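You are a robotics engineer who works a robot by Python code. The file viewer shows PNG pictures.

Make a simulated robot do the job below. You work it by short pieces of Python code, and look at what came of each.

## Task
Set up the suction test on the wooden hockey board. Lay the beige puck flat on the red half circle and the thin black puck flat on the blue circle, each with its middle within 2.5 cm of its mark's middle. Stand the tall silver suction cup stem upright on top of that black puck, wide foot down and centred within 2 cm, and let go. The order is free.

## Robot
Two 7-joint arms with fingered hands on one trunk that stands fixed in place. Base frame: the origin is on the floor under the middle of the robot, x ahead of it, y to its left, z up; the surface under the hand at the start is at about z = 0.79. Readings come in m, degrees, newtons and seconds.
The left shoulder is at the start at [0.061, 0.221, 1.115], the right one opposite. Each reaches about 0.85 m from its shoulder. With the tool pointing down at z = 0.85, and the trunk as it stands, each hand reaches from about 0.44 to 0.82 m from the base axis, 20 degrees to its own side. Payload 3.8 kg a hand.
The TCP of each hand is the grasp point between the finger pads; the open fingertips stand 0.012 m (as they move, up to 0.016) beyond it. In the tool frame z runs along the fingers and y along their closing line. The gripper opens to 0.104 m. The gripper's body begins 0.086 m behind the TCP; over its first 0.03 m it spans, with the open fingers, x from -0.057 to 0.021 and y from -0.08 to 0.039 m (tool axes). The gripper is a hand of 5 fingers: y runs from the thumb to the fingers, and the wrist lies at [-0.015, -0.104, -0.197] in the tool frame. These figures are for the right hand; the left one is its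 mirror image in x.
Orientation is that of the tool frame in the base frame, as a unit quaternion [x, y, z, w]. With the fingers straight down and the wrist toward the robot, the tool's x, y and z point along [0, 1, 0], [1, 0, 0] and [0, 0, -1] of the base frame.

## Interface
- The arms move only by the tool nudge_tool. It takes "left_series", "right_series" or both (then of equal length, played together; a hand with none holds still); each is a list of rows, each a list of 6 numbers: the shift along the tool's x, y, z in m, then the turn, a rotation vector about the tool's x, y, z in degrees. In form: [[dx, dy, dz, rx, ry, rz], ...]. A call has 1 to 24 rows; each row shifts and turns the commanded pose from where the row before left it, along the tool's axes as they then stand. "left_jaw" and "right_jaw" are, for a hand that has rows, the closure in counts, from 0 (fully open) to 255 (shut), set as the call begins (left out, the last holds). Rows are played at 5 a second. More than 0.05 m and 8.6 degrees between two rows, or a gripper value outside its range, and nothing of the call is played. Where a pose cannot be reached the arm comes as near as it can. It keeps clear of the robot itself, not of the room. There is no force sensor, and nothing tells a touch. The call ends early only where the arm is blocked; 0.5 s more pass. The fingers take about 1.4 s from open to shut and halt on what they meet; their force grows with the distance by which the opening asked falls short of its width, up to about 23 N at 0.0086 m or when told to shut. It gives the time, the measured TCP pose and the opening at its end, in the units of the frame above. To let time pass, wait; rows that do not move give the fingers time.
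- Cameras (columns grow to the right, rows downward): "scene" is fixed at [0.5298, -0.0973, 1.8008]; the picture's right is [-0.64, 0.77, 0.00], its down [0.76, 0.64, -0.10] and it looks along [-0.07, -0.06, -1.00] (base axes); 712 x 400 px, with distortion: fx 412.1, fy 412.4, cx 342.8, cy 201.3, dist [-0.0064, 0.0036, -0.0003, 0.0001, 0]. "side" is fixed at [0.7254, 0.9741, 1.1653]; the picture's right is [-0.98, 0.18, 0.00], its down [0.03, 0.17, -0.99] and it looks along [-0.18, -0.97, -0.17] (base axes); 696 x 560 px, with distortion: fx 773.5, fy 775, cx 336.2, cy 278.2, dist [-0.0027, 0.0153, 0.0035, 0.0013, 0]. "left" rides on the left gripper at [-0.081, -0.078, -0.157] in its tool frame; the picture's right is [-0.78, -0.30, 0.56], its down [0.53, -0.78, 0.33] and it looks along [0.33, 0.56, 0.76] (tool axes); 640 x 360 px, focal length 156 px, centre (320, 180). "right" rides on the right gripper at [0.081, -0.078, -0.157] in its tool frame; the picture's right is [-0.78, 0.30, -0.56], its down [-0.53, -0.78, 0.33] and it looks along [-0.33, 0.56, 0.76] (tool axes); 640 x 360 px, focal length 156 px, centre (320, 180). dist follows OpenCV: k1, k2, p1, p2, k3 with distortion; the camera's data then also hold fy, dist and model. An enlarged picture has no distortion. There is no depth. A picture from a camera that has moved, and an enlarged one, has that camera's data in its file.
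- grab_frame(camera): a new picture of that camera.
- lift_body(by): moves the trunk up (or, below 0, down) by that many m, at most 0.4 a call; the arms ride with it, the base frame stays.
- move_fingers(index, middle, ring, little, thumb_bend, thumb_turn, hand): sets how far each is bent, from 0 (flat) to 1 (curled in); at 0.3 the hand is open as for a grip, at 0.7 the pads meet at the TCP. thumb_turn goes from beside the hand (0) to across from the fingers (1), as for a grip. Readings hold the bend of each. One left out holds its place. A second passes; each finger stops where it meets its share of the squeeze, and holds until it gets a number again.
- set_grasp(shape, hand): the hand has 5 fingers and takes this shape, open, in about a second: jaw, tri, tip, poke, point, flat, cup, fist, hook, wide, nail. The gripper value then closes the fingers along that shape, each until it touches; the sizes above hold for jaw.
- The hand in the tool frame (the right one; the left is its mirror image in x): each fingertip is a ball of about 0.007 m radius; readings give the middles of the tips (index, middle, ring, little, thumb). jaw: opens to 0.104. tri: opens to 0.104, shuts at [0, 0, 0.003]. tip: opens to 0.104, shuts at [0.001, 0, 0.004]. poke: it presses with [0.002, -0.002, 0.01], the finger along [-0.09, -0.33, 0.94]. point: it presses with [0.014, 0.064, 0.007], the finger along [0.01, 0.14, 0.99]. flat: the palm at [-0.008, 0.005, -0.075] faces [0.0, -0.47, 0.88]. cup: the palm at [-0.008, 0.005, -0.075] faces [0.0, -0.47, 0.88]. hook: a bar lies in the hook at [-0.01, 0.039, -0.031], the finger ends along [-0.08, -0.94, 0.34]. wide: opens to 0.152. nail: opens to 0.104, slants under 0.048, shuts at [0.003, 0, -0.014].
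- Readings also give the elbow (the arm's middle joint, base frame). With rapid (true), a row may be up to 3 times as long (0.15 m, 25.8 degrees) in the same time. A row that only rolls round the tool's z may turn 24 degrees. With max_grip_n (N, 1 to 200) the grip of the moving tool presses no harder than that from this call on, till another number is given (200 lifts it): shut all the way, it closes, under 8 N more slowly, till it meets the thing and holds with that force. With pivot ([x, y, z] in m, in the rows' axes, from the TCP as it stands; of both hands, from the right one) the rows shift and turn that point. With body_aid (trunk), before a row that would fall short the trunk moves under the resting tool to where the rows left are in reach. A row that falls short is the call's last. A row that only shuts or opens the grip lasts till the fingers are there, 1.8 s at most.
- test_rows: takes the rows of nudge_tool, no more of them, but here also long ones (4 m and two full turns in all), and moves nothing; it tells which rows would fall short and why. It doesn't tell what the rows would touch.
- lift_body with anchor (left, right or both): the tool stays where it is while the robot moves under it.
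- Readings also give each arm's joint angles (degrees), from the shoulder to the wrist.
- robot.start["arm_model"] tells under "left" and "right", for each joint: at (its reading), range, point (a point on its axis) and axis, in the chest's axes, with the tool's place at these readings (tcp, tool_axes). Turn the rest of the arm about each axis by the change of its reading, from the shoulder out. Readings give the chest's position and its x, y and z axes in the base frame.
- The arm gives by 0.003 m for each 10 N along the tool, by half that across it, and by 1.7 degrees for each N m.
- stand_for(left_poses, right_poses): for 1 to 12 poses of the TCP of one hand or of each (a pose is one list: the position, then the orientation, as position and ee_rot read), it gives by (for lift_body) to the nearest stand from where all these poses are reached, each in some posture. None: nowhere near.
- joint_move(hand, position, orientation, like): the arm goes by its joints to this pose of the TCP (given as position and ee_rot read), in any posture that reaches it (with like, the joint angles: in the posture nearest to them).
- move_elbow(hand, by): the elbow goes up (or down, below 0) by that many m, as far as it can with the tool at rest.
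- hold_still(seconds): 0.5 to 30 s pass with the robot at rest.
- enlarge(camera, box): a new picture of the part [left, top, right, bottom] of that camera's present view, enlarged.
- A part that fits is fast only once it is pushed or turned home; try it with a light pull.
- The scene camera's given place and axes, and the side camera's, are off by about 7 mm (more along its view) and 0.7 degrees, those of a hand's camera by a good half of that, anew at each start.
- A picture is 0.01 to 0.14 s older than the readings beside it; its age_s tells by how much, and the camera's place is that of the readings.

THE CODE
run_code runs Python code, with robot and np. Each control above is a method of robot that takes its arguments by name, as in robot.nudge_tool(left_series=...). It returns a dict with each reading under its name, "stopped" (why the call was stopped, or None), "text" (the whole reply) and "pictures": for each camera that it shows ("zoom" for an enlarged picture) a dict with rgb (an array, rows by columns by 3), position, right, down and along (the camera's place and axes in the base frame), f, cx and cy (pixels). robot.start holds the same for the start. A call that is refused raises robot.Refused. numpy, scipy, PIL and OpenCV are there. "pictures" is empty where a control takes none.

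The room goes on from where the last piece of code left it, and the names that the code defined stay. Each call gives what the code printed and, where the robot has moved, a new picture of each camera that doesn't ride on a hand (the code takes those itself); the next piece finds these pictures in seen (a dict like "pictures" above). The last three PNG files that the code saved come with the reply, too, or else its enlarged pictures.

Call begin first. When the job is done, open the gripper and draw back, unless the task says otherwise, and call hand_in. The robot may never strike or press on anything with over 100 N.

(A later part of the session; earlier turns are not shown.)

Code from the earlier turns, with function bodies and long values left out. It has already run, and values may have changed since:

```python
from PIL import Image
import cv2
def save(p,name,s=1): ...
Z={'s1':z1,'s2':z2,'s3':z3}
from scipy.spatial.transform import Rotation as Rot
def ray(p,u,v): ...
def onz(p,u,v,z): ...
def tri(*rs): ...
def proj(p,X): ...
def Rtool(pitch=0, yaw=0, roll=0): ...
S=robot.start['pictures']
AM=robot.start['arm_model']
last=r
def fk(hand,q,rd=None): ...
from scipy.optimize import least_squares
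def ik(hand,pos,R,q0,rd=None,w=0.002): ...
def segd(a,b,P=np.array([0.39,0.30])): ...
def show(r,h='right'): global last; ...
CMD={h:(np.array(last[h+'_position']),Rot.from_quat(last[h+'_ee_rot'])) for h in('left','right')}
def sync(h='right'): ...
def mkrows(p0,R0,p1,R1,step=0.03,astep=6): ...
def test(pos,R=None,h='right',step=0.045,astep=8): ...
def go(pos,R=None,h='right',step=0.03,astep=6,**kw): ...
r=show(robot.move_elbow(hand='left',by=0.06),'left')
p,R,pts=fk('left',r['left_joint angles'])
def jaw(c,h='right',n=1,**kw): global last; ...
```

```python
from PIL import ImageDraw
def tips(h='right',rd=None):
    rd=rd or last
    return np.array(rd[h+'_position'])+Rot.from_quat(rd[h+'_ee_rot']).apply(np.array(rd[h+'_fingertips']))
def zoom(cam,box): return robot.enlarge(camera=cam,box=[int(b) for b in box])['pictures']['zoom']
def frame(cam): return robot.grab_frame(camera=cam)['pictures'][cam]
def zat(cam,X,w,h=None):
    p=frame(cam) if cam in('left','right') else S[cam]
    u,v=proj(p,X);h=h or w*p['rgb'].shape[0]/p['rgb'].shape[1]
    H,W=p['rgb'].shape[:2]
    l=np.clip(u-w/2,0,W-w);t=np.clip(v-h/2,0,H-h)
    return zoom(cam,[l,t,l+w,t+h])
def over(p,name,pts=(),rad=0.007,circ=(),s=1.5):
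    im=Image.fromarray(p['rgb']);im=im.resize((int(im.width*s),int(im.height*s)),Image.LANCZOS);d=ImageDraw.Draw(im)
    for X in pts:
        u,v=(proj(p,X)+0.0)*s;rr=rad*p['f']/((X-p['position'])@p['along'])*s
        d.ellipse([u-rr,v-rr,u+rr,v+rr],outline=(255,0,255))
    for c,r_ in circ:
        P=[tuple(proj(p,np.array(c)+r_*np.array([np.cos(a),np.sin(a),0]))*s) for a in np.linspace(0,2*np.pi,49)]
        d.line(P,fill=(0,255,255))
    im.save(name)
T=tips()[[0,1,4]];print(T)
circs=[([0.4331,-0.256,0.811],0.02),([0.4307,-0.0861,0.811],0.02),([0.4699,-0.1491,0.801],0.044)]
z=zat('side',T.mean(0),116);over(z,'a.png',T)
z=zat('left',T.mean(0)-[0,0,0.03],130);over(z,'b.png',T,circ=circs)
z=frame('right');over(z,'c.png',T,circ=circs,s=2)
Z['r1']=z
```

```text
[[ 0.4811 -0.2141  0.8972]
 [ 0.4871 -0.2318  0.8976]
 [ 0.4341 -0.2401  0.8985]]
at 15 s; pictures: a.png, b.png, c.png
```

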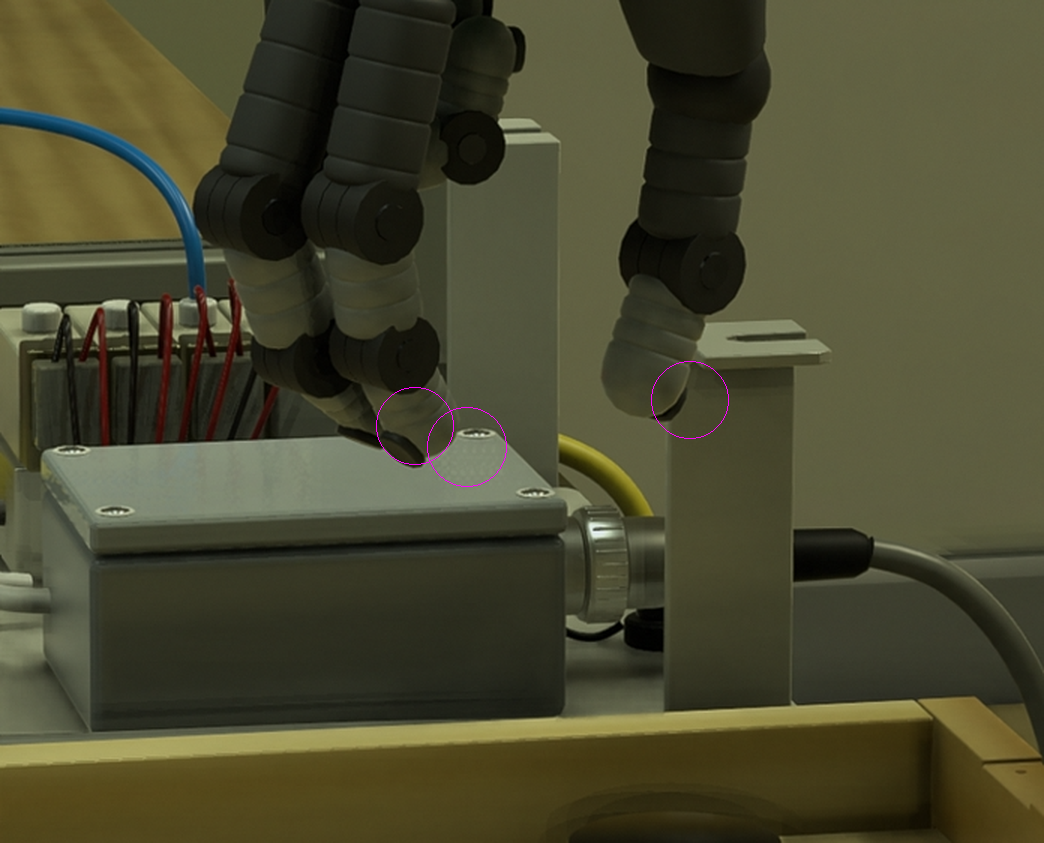

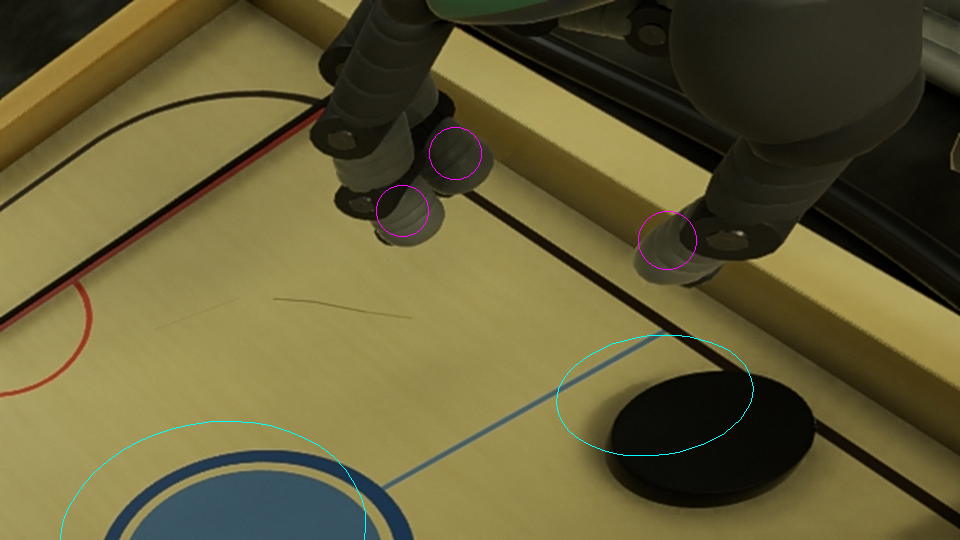

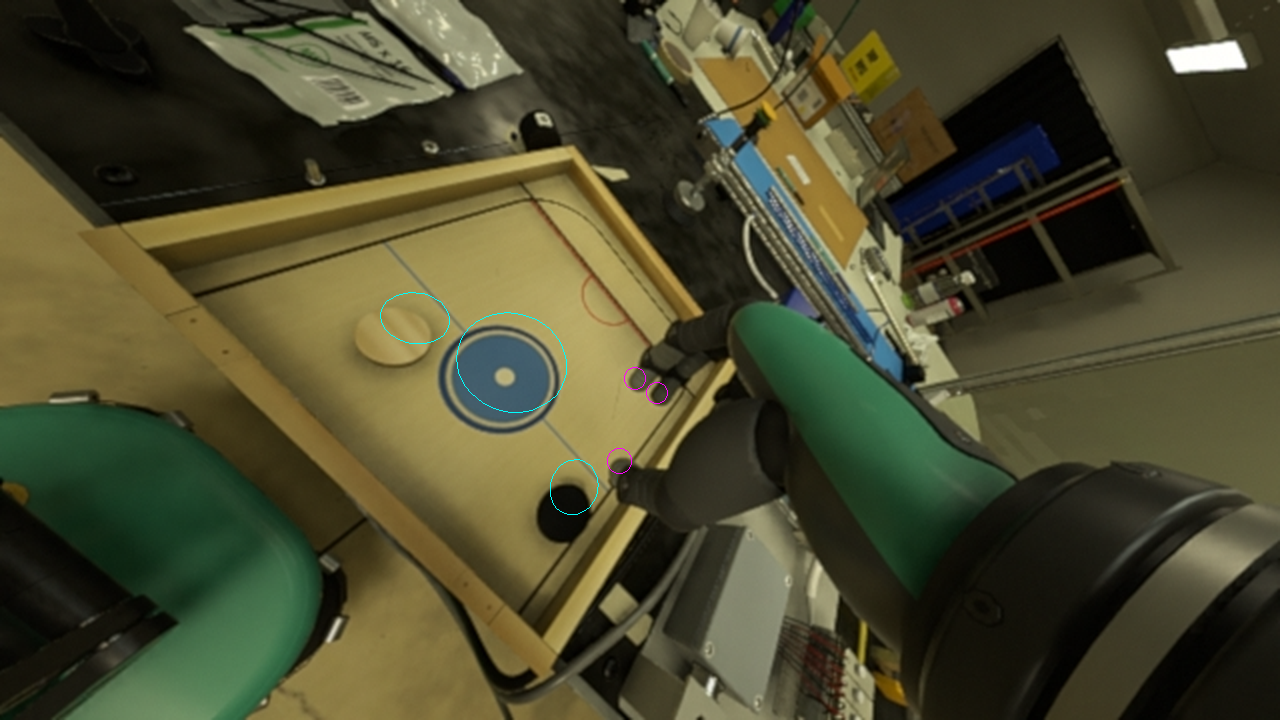

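```python
LM={'dot':np.array([0.459,-0.147,0.797]),'black':np.array([0.421,-0.254,0.802]),'top':np.array([0.83,-0.10,0.951])}
def blob(z,name):
    im=z['rgb'].astype(float);im=cv2.GaussianBlur(im,(0,0),1.0);R_,G_,B_=im[...,0],im[...,1],im[...,2]
    if name=='dot': m=(R_-B_>25)&(R_>90)
    elif name=='black': m=(im.max(2)<45)
    elif name=='top': m=(R_-B_>70)&(B_<0.35*R_)&(R_>G_*1.05)
    m=cv2.morphologyEx(m.astype(np.uint8),cv2.MORPH_OPEN,np.ones((9,9) if name=='black' else (3,3),np.uint8))
    if name=='black':
        rr=int(0.005*z['f']/((LM[name]-z['position'])@z['along']))
        m=cv2.morphologyEx(m,cv2.MORPH_OPEN,cv2.getStructuringElement(cv2.MORPH_ELLIPSE,(2*rr+1,2*rr+1)))
    n,l,st,ce=cv2.connectedComponentsWithStats(m)
    e=proj(z,LM[name]);best=None
    for i in range(1,n):
        x,y,w,h,a=st[i]
        if a<30 or x==0 or y==0 or x+w==m.shape[1] or y+h==m.shape[0]: continue
        d=np.linalg.norm(ce[i]-e)
        if best is None or d<best[0]: best=(d,ce[i]+0.5,a)
    return None if best is None else best[1]
OBS=[];thumbs=[]
def observe(cam,names):
    for nme in names:
        z=zat(cam,LM[nme],116)
        uv=blob(z,nme)
        if uv is None: print('none',cam,nme);continue
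        OBS.append((cam,nme,{k:v for k,v in z.items() if k!='rgb'},uv))
        im=Image.fromarray(z['rgb']);d=ImageDraw.Draw(im);d.ellipse([uv[0]-3,uv[1]-3,uv[0]+3,uv[1]+3],fill=(255,0,255))
        c=im.crop([int(uv[0])-120,int(uv[1])-120,int(uv[0])+120,int(uv[1])+120]).resize((160,160));ImageDraw.Draw(c).text((2,2),f'{len(OBS)-1} {cam} {nme}',fill=(255,255,255));thumbs.append(c)
def sheet(name,ths,cols=7):
    W=ths[0].width;im=Image.new('RGB',(W*cols,W*((len(ths)+cols-1)//cols)))
    for i,t in enumerate(ths): im.paste(t,((i%cols)*W,(i//cols)*W))
    im.save(name)
jaw(110,n=3)
for cam in('right','left','side','scene'): observe(cam,['dot','black','top'] if cam!='scene' else ['dot','top'])
for pos,yaw in (([0.54,-0.22,0.88],0),([0.50,-0.12,0.88],60),([0.44,-0.10,0.87],85)):
    t=test(pos,Rtool(0,yaw));print(t['text'][:200])
    if not t['text'].startswith('every'): continue
    go(pos,Rtool(0,yaw));show(robot.hold_still(seconds=0.5))
    observe('right',['dot','black','top'] if yaw<30 else ['dot','black'])
sheet('a.png',thumbs)
```

```text
jaw 110 open 0.057 bend [0.48, 0.48, 0.95, 0.96, 0.49, 1.0] 
   [[0.0088, 0.0362, 0.003], [-0.0095, 0.0362, 0.0046], [-0.0252, -0.0074, -0.0551], [-0.0355, -0.0084, -0.0622], [-0.0001, -0.0384, 0.0035]] None
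every row is in reach
right fingertips at the last pose, as now bent (base frame): [[0.575, -0.211, 0.876], [0.575, -0.229, 0.876], [0.532, -0.245, 0.935], [0.531, -0.256, 0.942], [0.501, -0.22, 0.877
t 17.8 stopped None | pos [0.5397, -0.2203, 0.8806] rot [0.708, 0.706, -0.002, 0.0] open 0.0573 
  q [45.2, 49.1, -31.9, 116.7, 38.5, -85.2, 40.6] el [0.1983, -0.4313, 0.964] chest [0.0215, -0.0003, 1.1231] Lel [0.2783, 0.3806, 1.2345]
  err [-0.0003 -0.0003  0.0006] 0.28
t 18.3 stopped None | pos [0.5397, -0.2204, 0.8805] rot [0.708, 0.706, -0.001, 0.001] open 0.0573 
  q [45.2, 49.2, -31.9, 116.8, 38.5, -85.1, 40.6] el [0.1955, -0.4335, 0.9658] chest [0.0216, -0.0003, 1.1231] Lel [0.2783, 0.3806, 1.2345]
none right black
every row is in reach
right fingertips at the last pose, as now bent (base frame): [[0.509, -0.085, 0.876], [0.525, -0.094, 0.876], [0.517, -0.139, 0.935], [0.526, -0.145, 0.942], [0.48, -0.153, 0.877
t 20.7 stopped None | pos [0.5001, -0.1186, 0.8794] rot [0.258, 0.966, 0.001, 0.001] open 0.0573 
  q [50.1, 44.4, -35.7, 111.0, 71.5, -77.1, -15.1] el [0.2222, -0.4106, 0.9604] chest [0.0216, -0.0002, 1.1231] Lel [0.2783, 0.3806, 1.2345]
  err [ 0.0001  0.0014 -0.0006] 0.19
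t 21.2 stopped None | pos [0.4995, -0.119, 0.8791] rot [0.259, 0.966, 0.0, 0.0] open 0.0573 
  q [50.2, 44.3, -35.8, 111.0, 71.3, -77.3, -15.0] el [0.2222, -0.4106, 0.9604] chest [0.0217, 0.0006, 1.1222] Lel [0.2783, 0.3806, 1.2345]
none right black
every row is in reach
right fingertips at the last pose, as now bent (base frame): [[0.433, -0.064, 0.866], [0.451, -0.065, 0.866], [0.463, -0.11, 0.925], [0.474, -0.112, 0.932], [0.436, -0.138, 0.867
t 22.5 stopped None | pos [0.4392, -0.0999, 0.8697] rot [0.043, 0.999, -0.002, 0.0] open 0.0573 
  q [48.3, 44.8, -37.0, 114.3, 83.3, -82.1, -35.2] el [0.2153, -0.4143, 0.9564] chest [0.0217, 0.0007, 1.1222] Lel [0.2783, 0.3806, 1.2345]
  err [-0.0008  0.0001 -0.0003] 0.24
t 23.0 stopped None | pos [0.4396, -0.1001, 0.8697] rot [0.044, 0.999, -0.002, -0.001] open 0.0573 
  q [48.4, 44.7, -37.0, 114.1, 83.4, -82.2, -35.1] el [0.2153, -0.4143, 0.9564] chest [0.0217, 0.0006, 1.1222] Lel [0.2783, 0.3806, 1.2345]
none right black
at 23 s; pictures: scene, side, a.png
```

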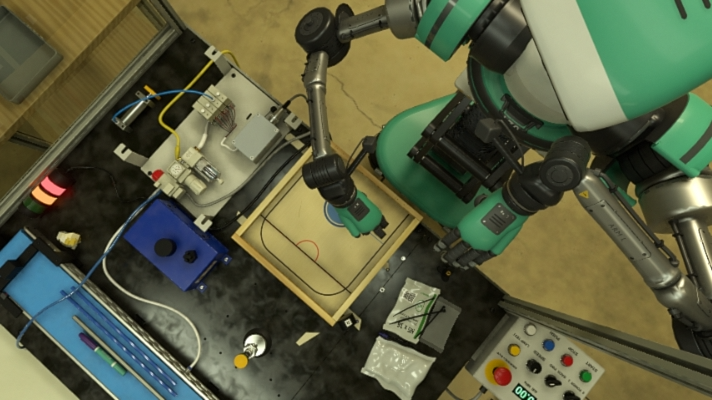

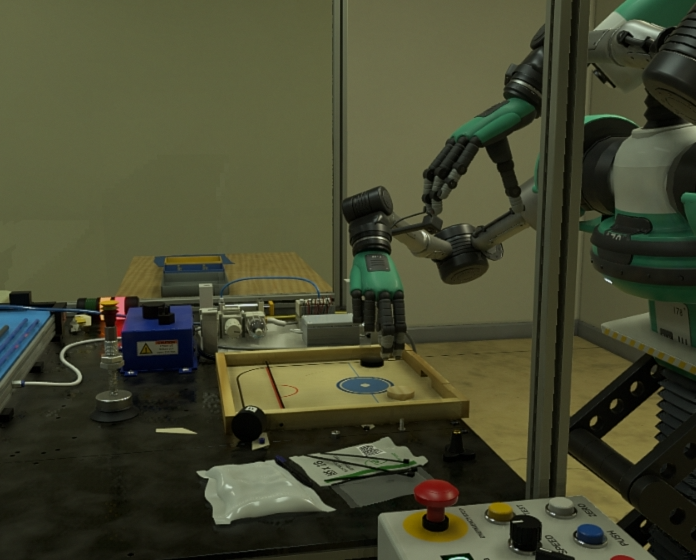

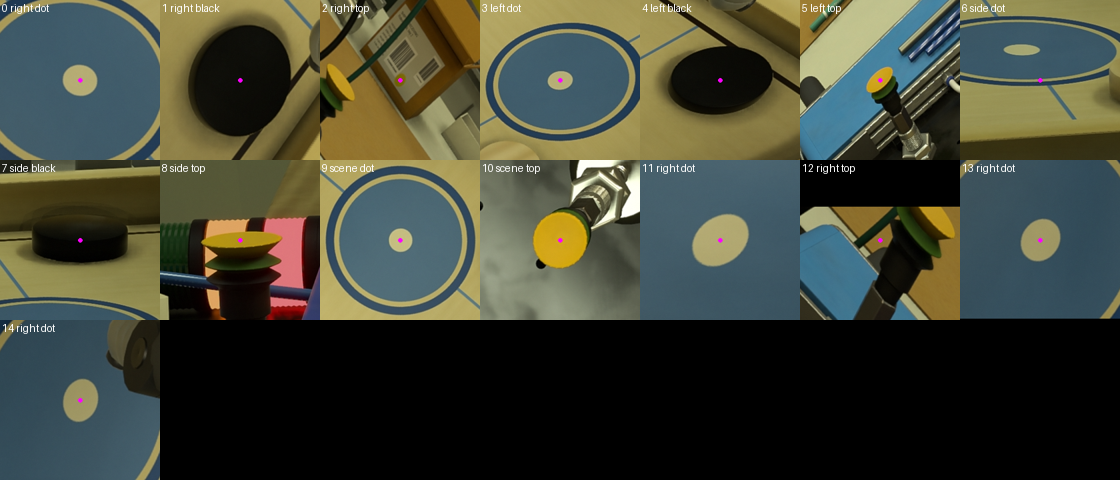

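```python
OB=[o for i,o in enumerate(OBS) if i not in(2,6,12,8)]
OB+=[('side','dot',Z['d1'],np.array([232.5,339])),('scene','black',Z['s1'],np.array([260.5,84.5])),('side','top',Z['d3'],np.array([323,33.]))]
OB+=[('side','beige',Z['d1'],np.array([439,366.])),('scene','beige',Z['s1'],np.array([499,279.]))]
LM['beige']=np.array([0.42,-0.085,0.807])
# known points: fingertips seen in side picture
zs=zat('side',T.mean(0),116)
KN=[('side',T[0],zs,np.array([418,425])/1.5,3),('side',T[2],zs,np.array([644,377])/1.5,3)]
cams=['scene','side','left','right']
def corr(p,cam,par=None):
    par=CAL[cam] if par is None else par
    M=np.array([p['right'],p['down'],p['along']]).T
    M2=M@Rot.from_rotvec(par[3:]).as_matrix()
    q=dict(p);q['position']=p['position']+M@par[:3];q['right'],q['down'],q['along']=M2.T
    return q
def BA():
    global CAL
    names=list(LM)
    def f(x):
        C={c:x[6*i:6*i+6] for i,c in enumerate(cams)};L={n:x[24+3*i:27+3*i] for i,n in enumerate(names)}
        res=[]
        for cam,n,p,uv in OB:
            q=corr(p,cam,C[cam]);d=(L[n]-q['position'])@q['along']
            res+=list((proj(q,L[n])-uv)/p['f']*d/(0.0007 if cam in('left','right') else 0.0005))
        for cam,X,p,uv,s in KN:
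            q=corr(p,cam,C[cam]);d=(X-q['position'])@q['along']
            res+=list((proj(q,X)-uv)/p['f']*d/0.0012)
        for c in cams:
            k=1 if c in('scene','side') else 0.55
            res+=list(C[c][:3]/(0.005*k))+list(C[c][3:]/(np.radians(0.45)*k))
        return np.array(res)
    x0=np.r_[np.zeros(24),np.concatenate([LM[n] for n in names])]
    s=least_squares(f,x0,x_scale=0.005)
    cov=np.sqrt(np.diag(np.linalg.inv(s.jac.T@s.jac)))
    CAL={c:s.x[6*i:6*i+6] for i,c in enumerate(cams)}
    for i,n in enumerate(names): LM[n]=s.x[24+3*i:27+3*i];print(n,LM[n],cov[24+3*i:27+3*i])
    for c in cams: print(c,CAL[c][:3],np.degrees(CAL[c][3:]))
    print(np.round(s.fun[:-24],1))
BA()
def cz(cam,X,w): return corr(zat(cam,X,w),cam)
T2=tips()[[0,1,4]]
circs=[(LM['beige'],0.02),(LM['dot'],0.044)]
over(cz('left',T2.mean(0)-[0,0,0.03],130),'a.png',T2,circ=circs)
over(cz('right',T2.mean(0)-[0,0,0.03],130),'b.png',T2,circ=circs)
over(cz('side',T2.mean(0)-[0,0,0.03],116),'c.png',T2,circ=circs)
```

```text
dot [ 0.4586 -0.1545  0.7955] [0.0006 0.0007 0.001 ]
black [ 0.4215 -0.2629  0.7992] [0.0007 0.0008 0.0011]
top [ 0.8318 -0.1019  0.9496] [0.0015 0.0016 0.0019]
beige [ 0.419  -0.0916  0.8057] [0.0008 0.0009 0.0012]
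scene [ 0.0016 -0.0032  0.0006] [ 0.5227  0.1216 -0.4603]
side [0.0019 0.0011 0.0001] [-0.1075  0.291  -0.1973]
left [-0.0005 -0.0023  0.0003] [ 0.1651 -0.0895 -0.0822]
right [-0.0012 -0.0015  0.0099] [0.0868 0.0451 0.0468]
[ 0.   1.2 -1.  -0.1  0.2 -0.1 -0.2  0.  -0.  -0.1 -0.1 -0.3  0.5  0.3
  0.1 -0.1  0.7 -0.1  0.6 -1.4 -0.4  0.2  0.1 -0.2 -0.6 -0.2 -0.1  0.
  0.  -0.  -0.   0.   0.3  0.5 -0.1  0.7]
at 23 s; pictures: a.png, b.png, c.png
```

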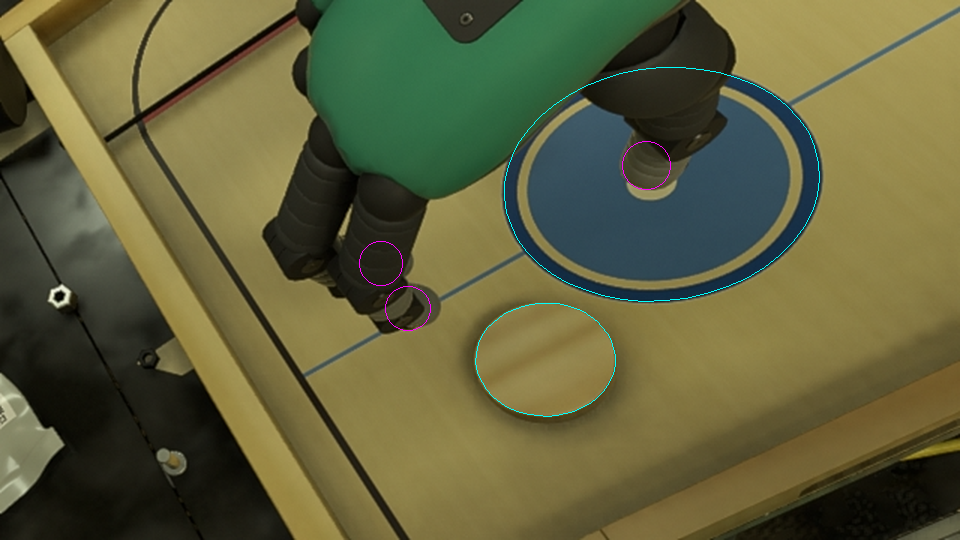

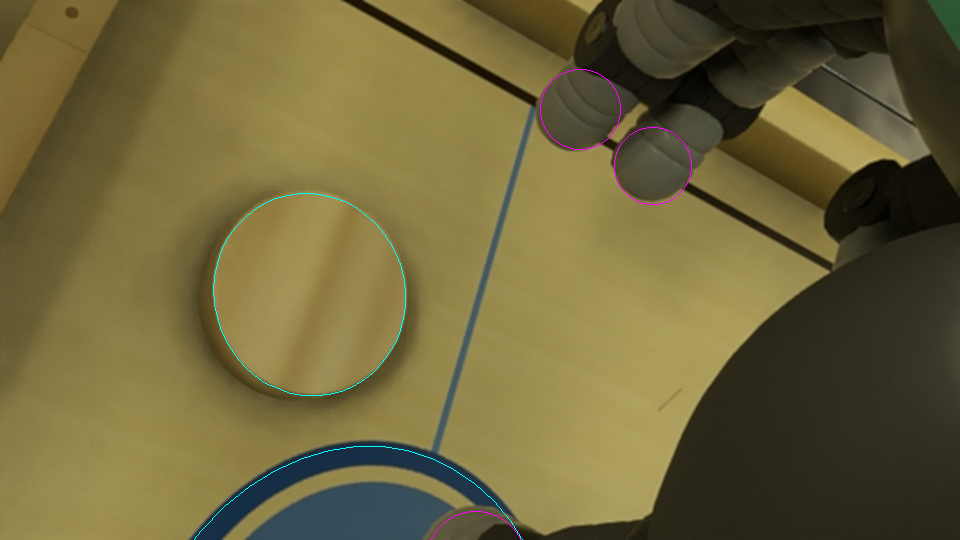

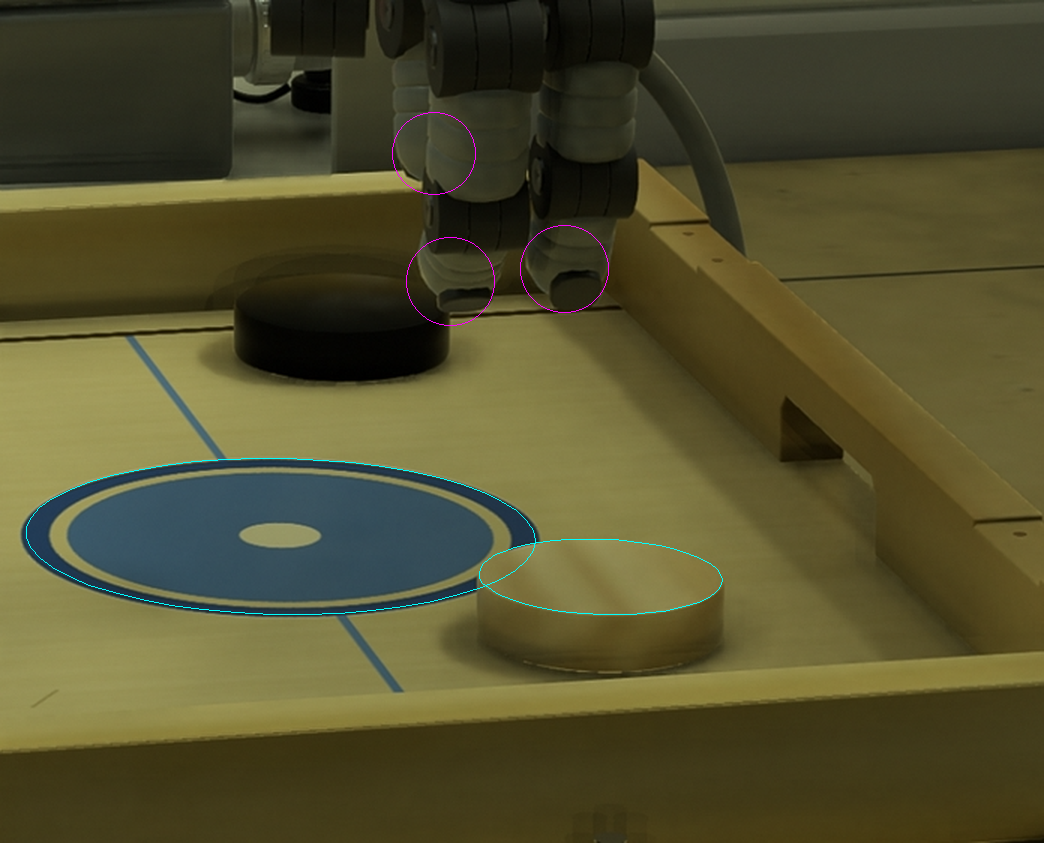

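```python
def goc(pos,R=None,tol=0.0008,**kw):
    return go(pos,R,**kw)
B=LM['beige'].copy()
go([B[0],B[1],0.86],Rtool(0,85))
go([B[0],B[1],0.82],step=0.015)
go([B[0],B[1],0.809],step=0.005)
show(robot.hold_still(seconds=0.5))
T2=tips()[[0,1,4]];print(T2)
over(cz('right',B,130),'b.png',T2,circ=circs)
over(cz('side',B,116),'c.png',T2,circ=circs)
```

```text
t 23.6 stopped None | pos [0.4177, -0.0919, 0.8615] rot [0.044, 0.999, -0.002, 0.0] open 0.0573 
  q [45.5, 46.0, -37.4, 118.5, 81.6, -80.2, -32.9] el [0.2025, -0.4177, 0.9539] chest [0.0197, -0.0005, 1.1219] Lel [0.2783, 0.3806, 1.2345]
  err [-0.0013 -0.0003  0.0015] 0.23
t 24.8 stopped None | pos [0.4165, -0.0938, 0.8189] rot [0.044, 0.999, -0.002, -0.001] open 0.0573 
  q [41.1, 46.4, -39.2, 116.9, 78.8, -76.1, -36.4] el [0.1934, -0.4193, 0.9418] chest [0.0202, -0.0004, 1.1219] Lel [0.2783, 0.3806, 1.2345]
  err [-0.0025 -0.0022 -0.0011] 0.26
t 25.6 stopped None | pos [0.4191, -0.0916, 0.8091] rot [0.044, 0.999, -0.001, 0.0] open 0.0573 
  q [40.5, 45.9, -39.8, 115.8, 77.9, -75.1, -37.4] el [0.1894, -0.4188, 0.9398] chest [0.0202, -0.0005, 1.1219] Lel [0.2783, 0.3806, 1.2345]
  err [ 0.0001 -0.      0.0001] 0.12
t 26.1 stopped None | pos [0.4189, -0.0915, 0.8092] rot [0.044, 0.999, -0.002, 0.0] open 0.0573 
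  q [40.5, 45.9, -39.8, 115.8, 77.9, -75.1, -37.4] el [0.1894, -0.4188, 0.9398] chest [0.0208, -0.001, 1.1236] Lel [0.2783, 0.3806, 1.2345]
[[ 0.4133 -0.0547  0.8061]
 [ 0.4315 -0.0563  0.8045]
 [ 0.4156 -0.1298  0.8059]]
at 26 s; pictures: scene, side, b.png, c.png
```

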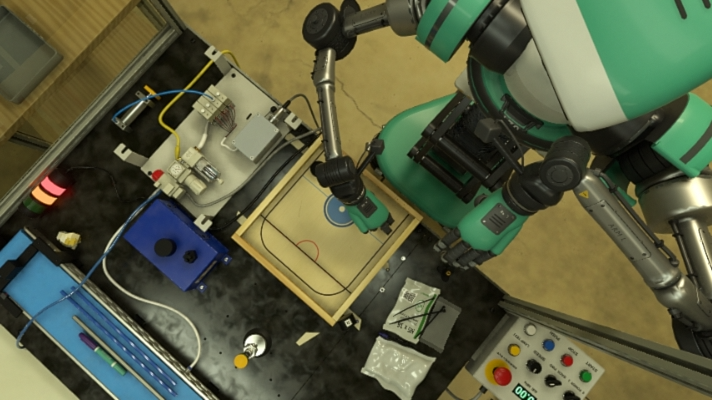

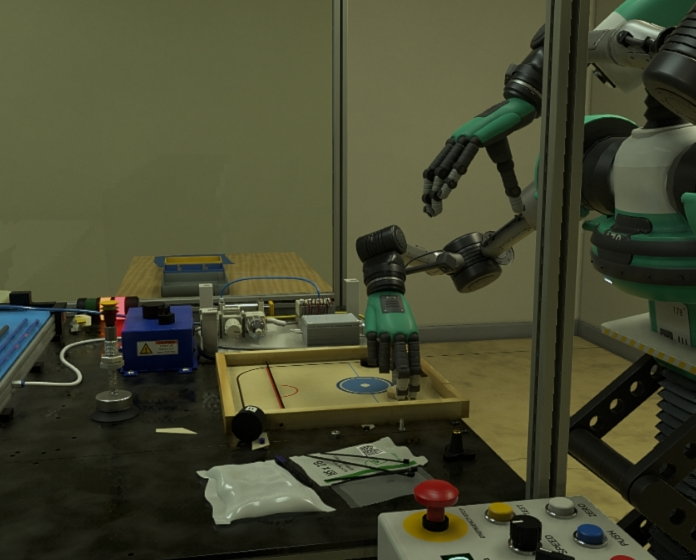

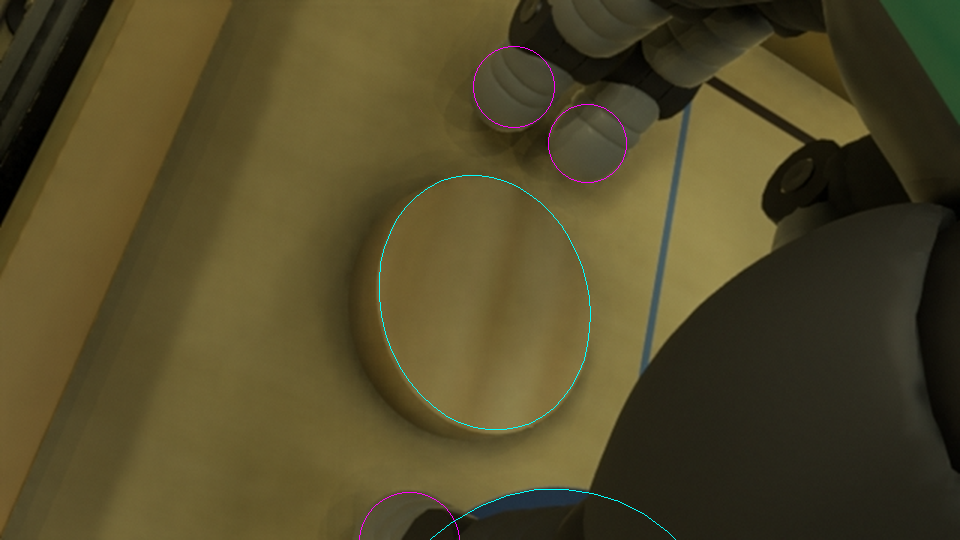

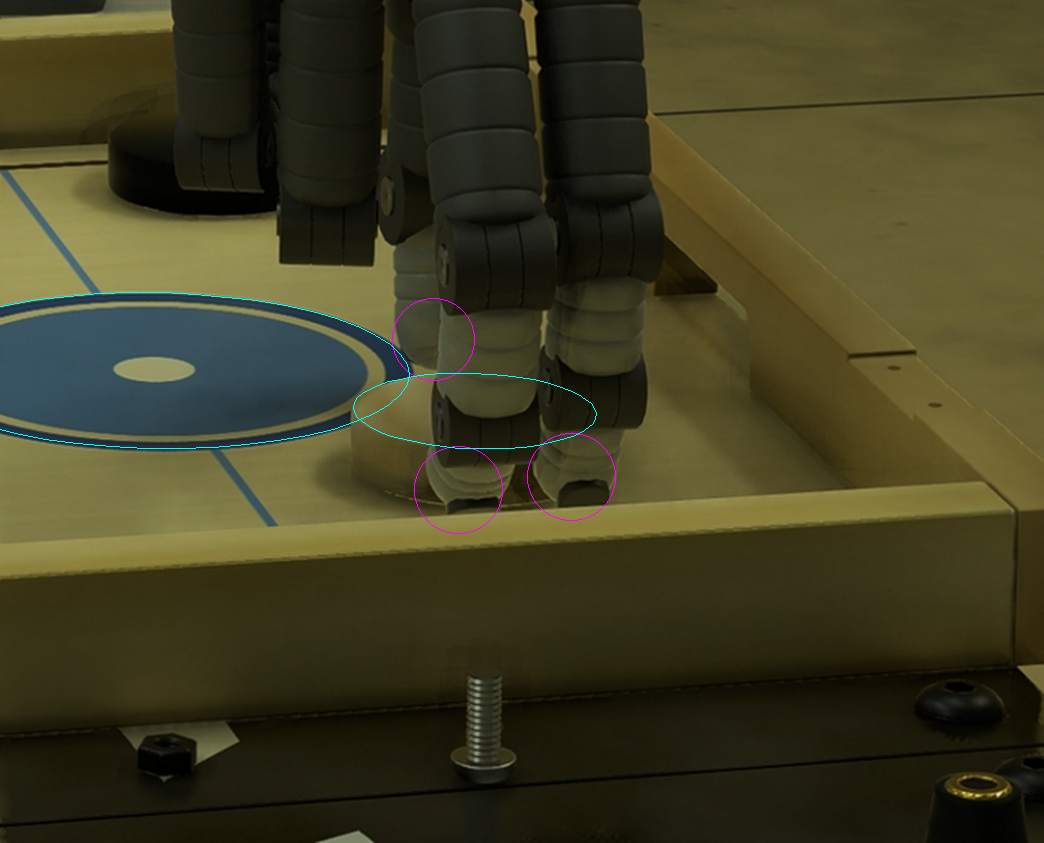

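```python
go([B[0],B[1],0.8065],step=0.002)
jaw(255,n=1,max_grip_n=8)
jaw(255,n=3,max_grip_n=8)
show(last)
go([B[0],B[1],0.83],step=0.006)
print(last['right_fingertips'])
T2=tips()[[0,1,4]];print(T2)
Pk=np.array(last['right_position'])+[0,0,-0.0008]
over(cz('right',Pk,130),'b.png',T2,circ=[(Pk,0.02)])
over(cz('side',Pk,116),'c.png',T2,circ=[(Pk,0.02)])
sc={k:corr(v,'scene') for k,v in Z.items() if k[0]=='s'};sd={k:corr(v,'side') for k,v in Z.items() if k[0]=='d'}
print('cord far',tri(ray(sc['s2'],176,0),ray(sd['d2'],329,84)))
print('red ends',tri(ray(sc['s2'],295,99),ray(sd['d2'],378,205)),tri(ray(sc['s2'],357,153),ray(sd['d2'],402,266)))
print('red apex',onz(sc['s2'],354,94,0.7955),onz(sd['d2'],489,233,0.7955))
print('cord',onz(sc['s2'],176,0,0.8015),onz(sc['s2'],474,259,0.8015))
```

```text
t 26.9 stopped None | pos [0.4193, -0.0912, 0.8058] rot [0.044, 0.999, -0.002, 0.0] open 0.0573 
  q [40.2, 45.8, -40.1, 115.6, 77.6, -74.8, -37.6] el [0.188, -0.4189, 0.9365] chest [0.0207, -0.001, 1.1236] Lel [0.2783, 0.3806, 1.2345]
  err [ 0.0003  0.0004 -0.0007] 0.23
jaw 255 open 0.0343 bend [0.57, 0.57, 0.99, 1.0, 0.56, 1.0] 
   [[0.0086, 0.0233, 0.004], [-0.0087, 0.0244, 0.0038], [-0.025, -0.0068, -0.0609], [-0.0354, -0.0066, -0.0669], [-0.0001, -0.0255, 0.0029]] None
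jaw 255 open 0.0341 bend [0.58, 0.57, 1.0, 1.0, 0.56, 1.0] 
   [[0.0094, 0.0234, 0.0045], [-0.0087, 0.0244, 0.0038], [-0.025, -0.005, -0.0642], [-0.0369, -0.0053, -0.0696], [0.0008, -0.0267, 0.0026]] None
t 29.6 stopped None | pos [0.4194, -0.0912, 0.8056] rot [0.044, 0.999, -0.002, 0.0] open 0.0341 
  q [40.2, 45.8, -40.1, 115.6, 77.6, -74.8, -37.7] el [0.188, -0.4189, 0.9365] chest [0.0208, -0.001, 1.1236] Lel [0.2783, 0.3806, 1.2345]
t 30.9 stopped None | pos [0.4191, -0.0913, 0.8298] rot [0.044, 0.999, -0.002, 0.0] open 0.0339 
  q [42.4, 45.9, -38.9, 117.0, 79.2, -77.3, -35.5] el [0.1964, -0.4181, 0.9457] chest [0.0208, -0.001, 1.1236] Lel [0.2783, 0.3806, 1.2345]
  err [ 0.0001  0.0003 -0.0002] 0.23
[[0.0094, 0.0234, 0.0045], [-0.0087, 0.0244, 0.0038], [-0.0248, -0.0036, -0.0666], [-0.0369, -0.0053, -0.0696], [0.0008, -0.0267, 0.0026]]
[[ 0.4118 -0.0672  0.8252]
 [ 0.4299 -0.0678  0.8259]
 [ 0.416  -0.1178  0.8273]]
cord far (array([ 0.5982, -0.2952,  0.8007]), array([0., 0.]))
red ends (array([ 0.5957, -0.1817,  0.7946]), array([0.0007, 0.0007])) (array([ 0.5957, -0.1215,  0.7951]), array([0.0008, 0.0008]))
red apex [ 0.5656 -0.1512  0.7955] [ 0.5661 -0.1458  0.7955]
cord [ 0.5981 -0.295   0.8015] [ 0.5987 -0.0081  0.8015]
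at 31 s; pictures: scene, side, b.png, c.png
```

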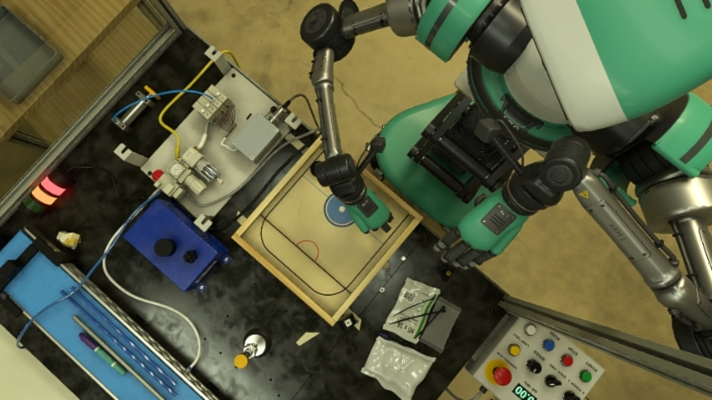

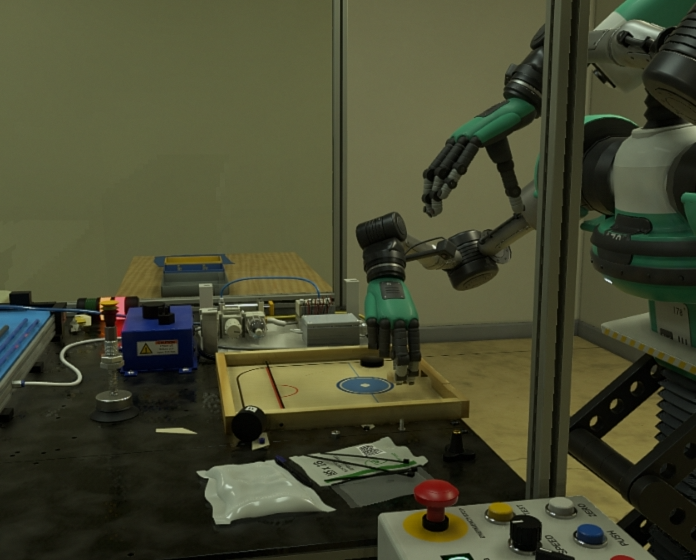

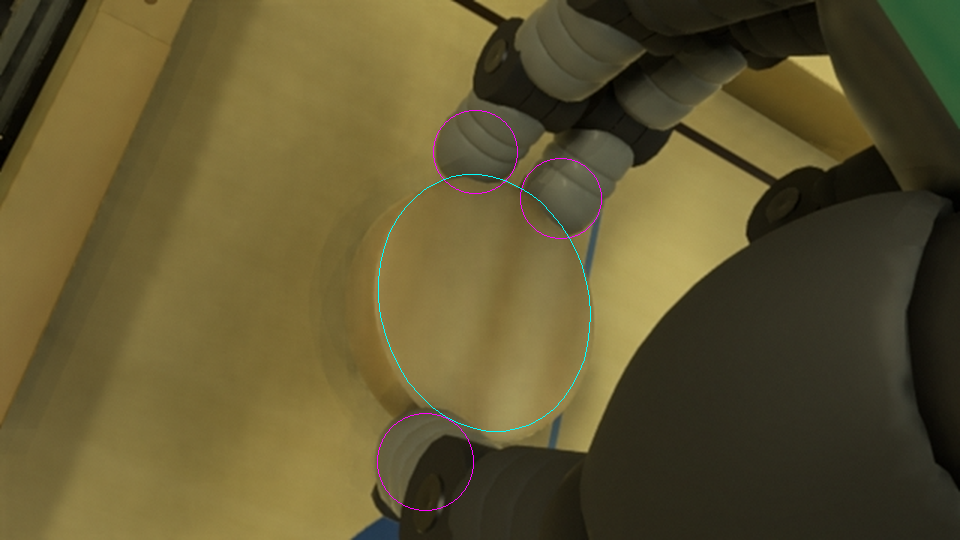

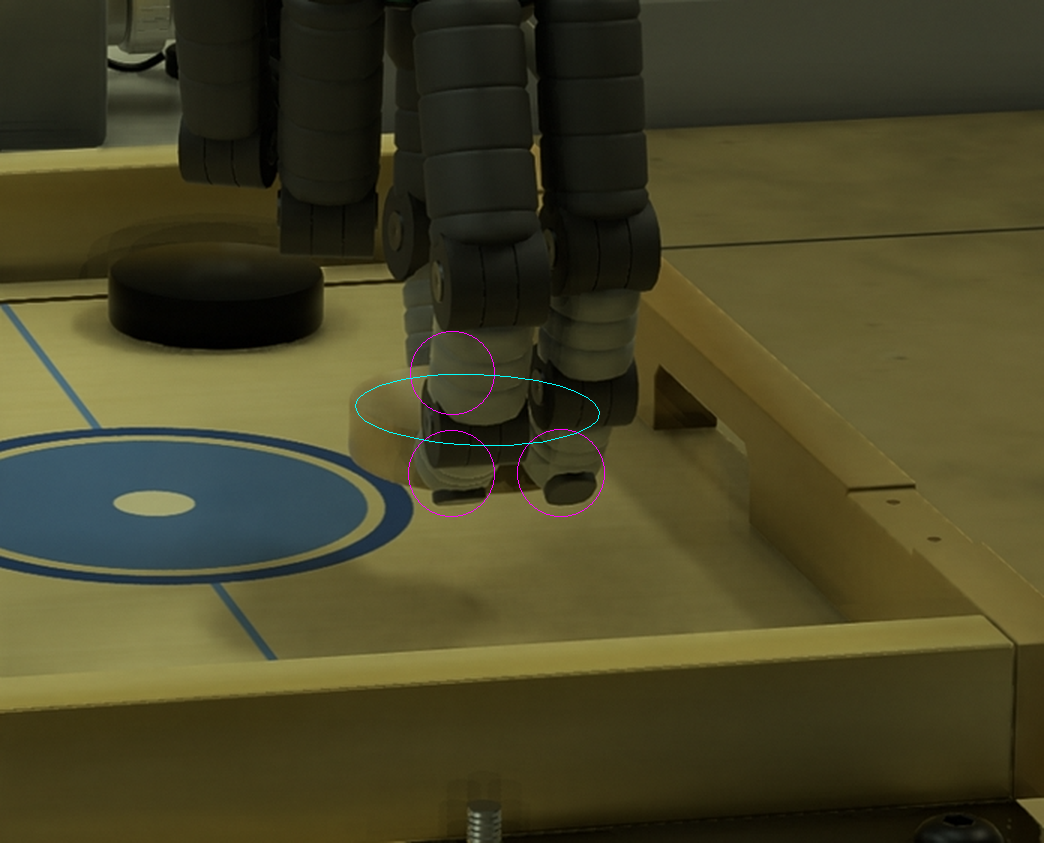

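```python
print(test([0.572,-0.1512,0.83],Rtool(0,90))['text'][:100])
go([0.572,-0.1512,0.83],Rtool(0,90),step=0.015)
go([0.572,-0.1512,0.809],step=0.005)
show(robot.hold_still(seconds=0.5))
print(last['right_fingertips'])
T2=tips()[[0,1,4]];print(T2)
Pk=np.array(last['right_position'])+[0,0,-0.0003]
over(cz('right',Pk,130),'b.png',T2,circ=[(Pk,0.02)])
over(cz('side',Pk,116),'c.png',T2,circ=[(Pk,0.02)])
over(cz('scene',Pk,120),'a.png',T2,circ=[(Pk,0.02)])
```

```text
every row is in reach
right fingertips at the last pose, as now bent (base frame): [[0.562, -0.129, 
t 33.5 stopped None | pos [0.5709, -0.1498, 0.8296] rot [0.0, 1.0, -0.001, 0.001] open 0.0337 
  q [61.9, 31.6, -40.1, 73.3, 84.3, -87.2, -64.4] el [0.2808, -0.3567, 0.9722] chest [0.0211, -0.0009, 1.1236] Lel [0.2783, 0.3806, 1.2345]
  err [-0.0011  0.0014 -0.0004] 0.16
t 35.0 stopped None | pos [0.5722, -0.1517, 0.8075] rot [0.001, 1.0, 0.0, -0.001] open 0.0337 
  q [60.4, 30.9, -40.4, 71.3, 83.8, -85.6, -66.6] el [0.2747, -0.3519, 0.9672] chest [0.0208, -0.001, 1.1236] Lel [0.2783, 0.3806, 1.2345]
  err [ 0.0002 -0.0005 -0.0015] 0.16
t 35.5 stopped None | pos [0.5715, -0.1509, 0.809] rot [0.0, 1.0, 0.0, 0.0] open 0.0337 
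  q [60.4, 31.0, -40.4, 71.5, 83.7, -85.6, -66.5] el [0.2747, -0.3519, 0.9672] chest [0.0208, -0.001, 1.1236] Lel [0.2783, 0.3806, 1.2345]
[[0.0094, 0.0234, 0.0045], [-0.0087, 0.0244, 0.0038], [-0.0248, -0.0036, -0.0666], [-0.0369, -0.0053, -0.0696], [0.0, -0.0265, 0.0027]]
[[ 0.5621 -0.1275  0.8045]
 [ 0.5802 -0.1265  0.8052]
 [ 0.5715 -0.1774  0.8063]]
at 35 s; pictures: scene, side, b.png, c.png, a.png
```

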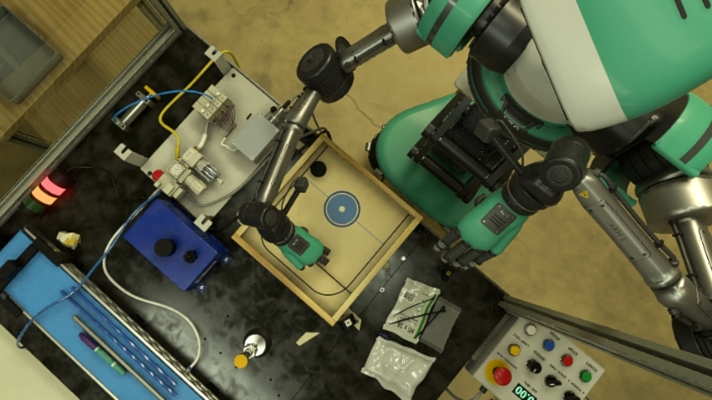

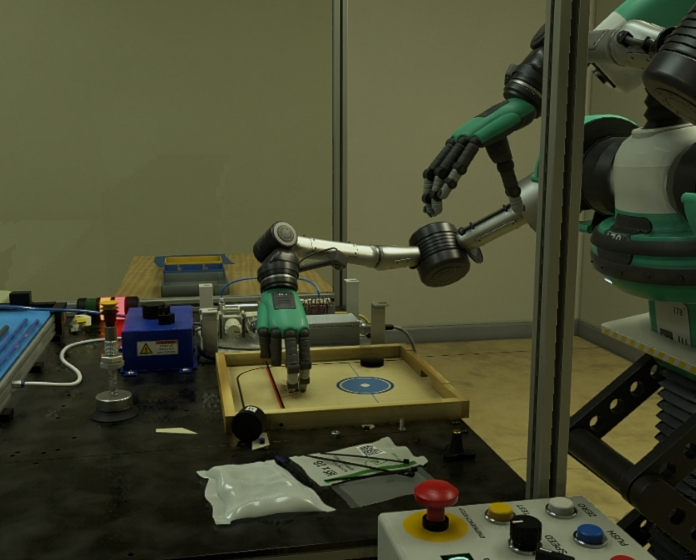

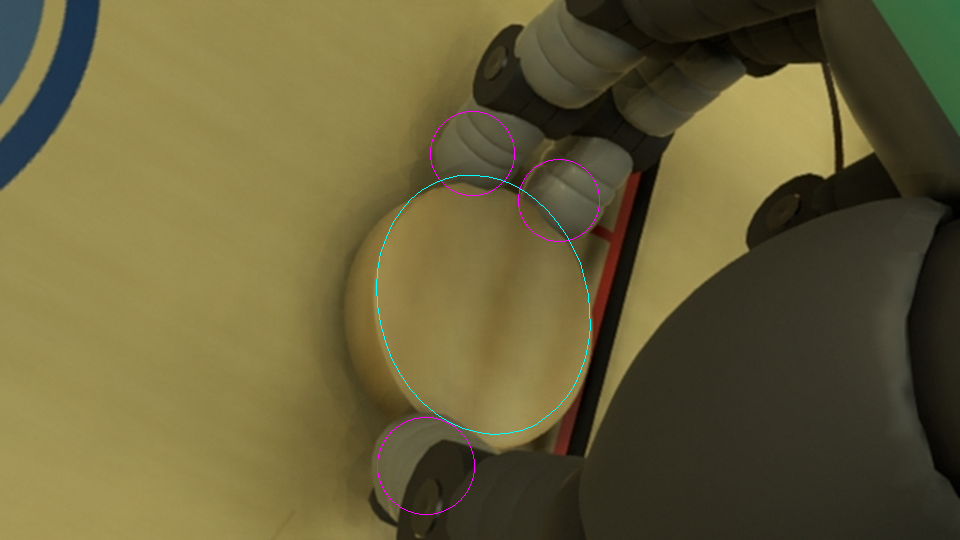

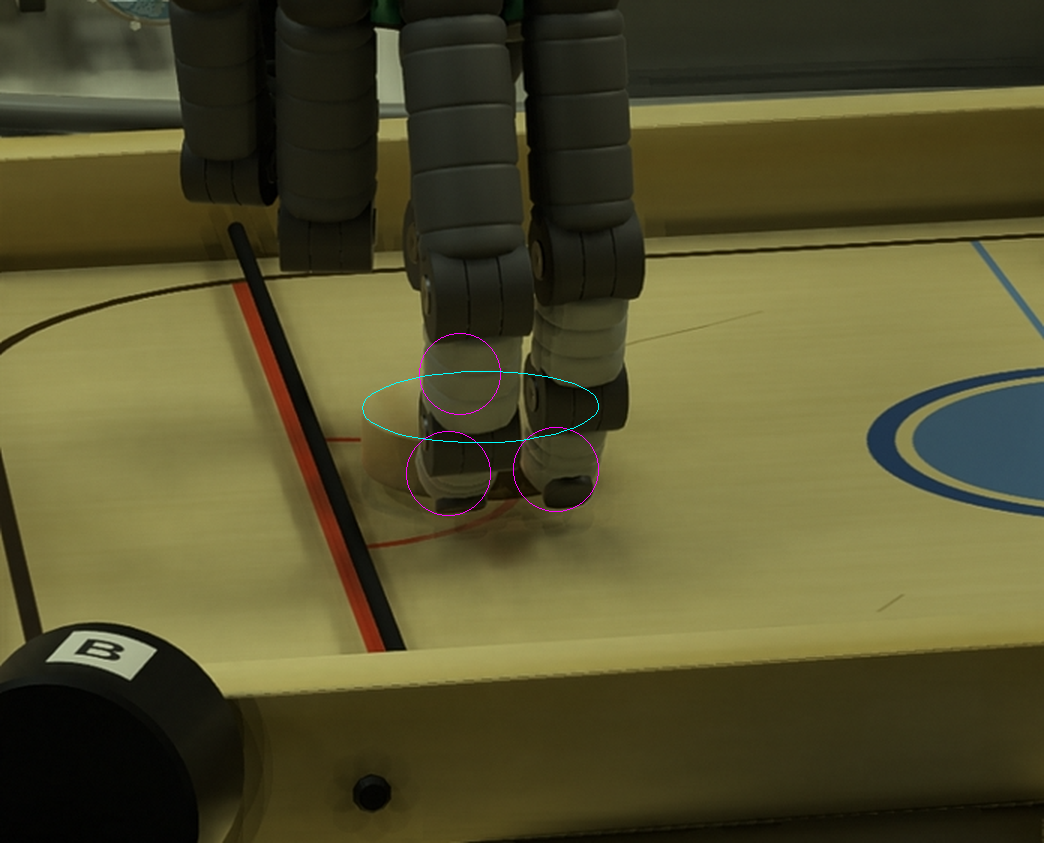

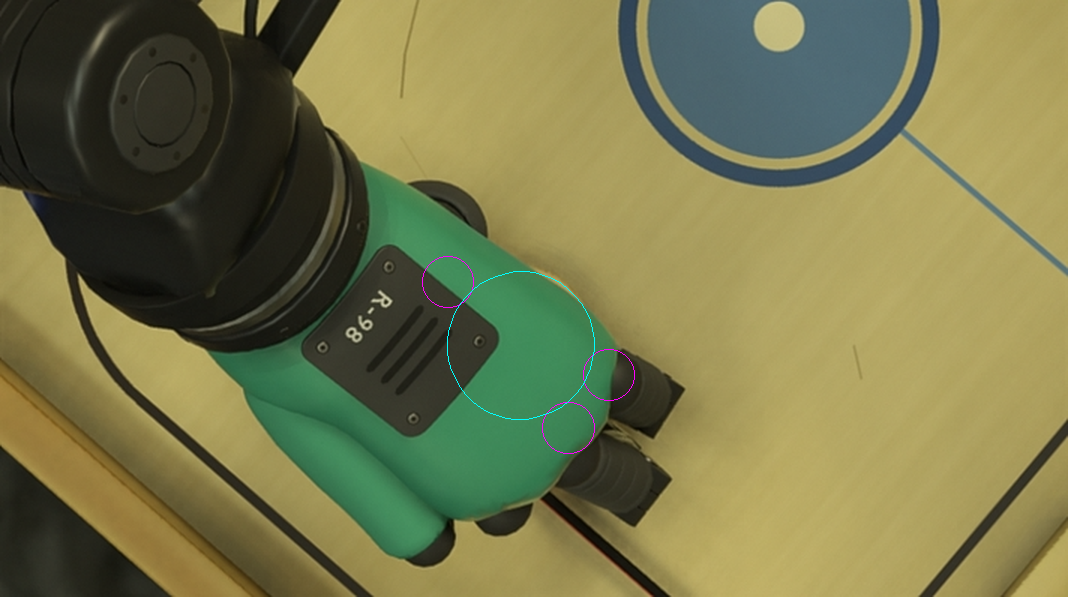

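```python
go([0.5758,-0.1510,0.8075],step=0.002)
go([0.5758,-0.1510,0.8060],step=0.001)
show(robot.hold_still(seconds=0.5))
jaw(150,n=2);jaw(110,n=3)
go([0.574,-0.151,0.83],step=0.008)
go([0.56,-0.16,0.88],step=0.02)
go([0.47,-0.23,0.88],Rtool(0,20))
z=cz('scene',np.array([0.58,-0.15,0.80]),120);over(z,'a.png',circ=[([0.576,-0.1516,0.8057],0.02)])
z=cz('side',np.array([0.58,-0.15,0.80]),116);over(z,'b.png',circ=[([0.576,-0.1516,0.8057],0.02)])
```

```text
t 36.3 stopped None | pos [0.5755, -0.1515, 0.8072] rot [0.0, 1.0, 0.0, 0.0] open 0.0337 
  q [61.1, 30.2, -40.6, 69.8, 83.5, -85.6, -67.3] el [0.2776, -0.3515, 0.9668] chest [0.0208, -0.001, 1.1236] Lel [0.2783, 0.3806, 1.2345]
  err [-0.0003 -0.0005 -0.0003] 0.0
t 37.1 stopped None | pos [0.5751, -0.1504, 0.8059] rot [0.0, 1.0, 0.0, 0.0] open 0.0337 
  q [60.8, 30.4, -40.6, 70.1, 83.5, -85.5, -67.2] el [0.2742, -0.3555, 0.9711] chest [0.0208, -0.001, 1.1236] Lel [0.2783, 0.3806, 1.2345]
  err [-0.0007  0.0006 -0.0001] 0.0
t 37.6 stopped None | pos [0.5751, -0.1502, 0.806] rot [0.0, 1.0, 0.0, 0.0] open 0.0337 
  q [60.8, 30.4, -40.6, 70.1, 83.5, -85.5, -67.2] el [0.2742, -0.3555, 0.9711] chest [0.0208, -0.001, 1.1236] Lel [0.2783, 0.3806, 1.2345]
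jaw 150 open 0.0423 bend [0.53, 0.53, 0.96, 0.98, 0.54, 1.0] 
   [[0.0087, 0.0286, 0.0041], [-0.0079, 0.029, 0.005], [-0.0245, -0.0077, -0.0568], [-0.0357, -0.0068, -0.0638], [0.0002, -0.0295, 0.0023]] None
jaw 110 open 0.0586 bend [0.47, 0.47, 0.95, 0.96, 0.47, 1.0] 
   [[0.009, 0.0365, 0.0045], [-0.0089, 0.0357, 0.0044], [-0.0253, -0.0066, -0.054], [-0.0369, -0.0088, -0.0612], [-0.0002, -0.0366, 0.0036]] None
t 41.5 stopped None | pos [0.5733, -0.1516, 0.8288] rot [0.001, 1.0, 0.0, 0.001] open 0.0586 
  q [62.0, 31.1, -39.8, 72.3, 84.0, -87.4, -64.8] el [0.2781, -0.3565, 0.9743] chest [0.0207, -0.001, 1.1236] Lel [0.2783, 0.3806, 1.2345]
  err [-0.0007 -0.0006 -0.0012] 0.16
t 42.4 stopped None | pos [0.5594, -0.1613, 0.8804] rot [0.001, 1.0, 0.0, 0.001] open 0.0586 
  q [64.3, 35.0, -38.7, 79.0, 87.5, -91.2, -59.5] el [0.2749, -0.37, 0.9896] chest [0.0205, -0.001, 1.1238] Lel [0.2783, 0.3806, 1.2345]
  err [-0.0006 -0.0013  0.0004] 0.16
t 45.2 stopped None | pos [0.4668, -0.2288, 0.881] rot [0.574, 0.819, 0.003, 0.0] open 0.0586 
  q [31.5, 69.2, -23.0, 129.2, 58.4, -68.1, 27.2] el [0.1286, -0.4928, 1.019] chest [0.0206, -0.001, 1.1232] Lel [0.2794, 0.3797, 1.2307]
  err [-0.0032  0.0012  0.001 ] 0.35
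at 45 s; pictures: scene, side, a.png, b.png
```

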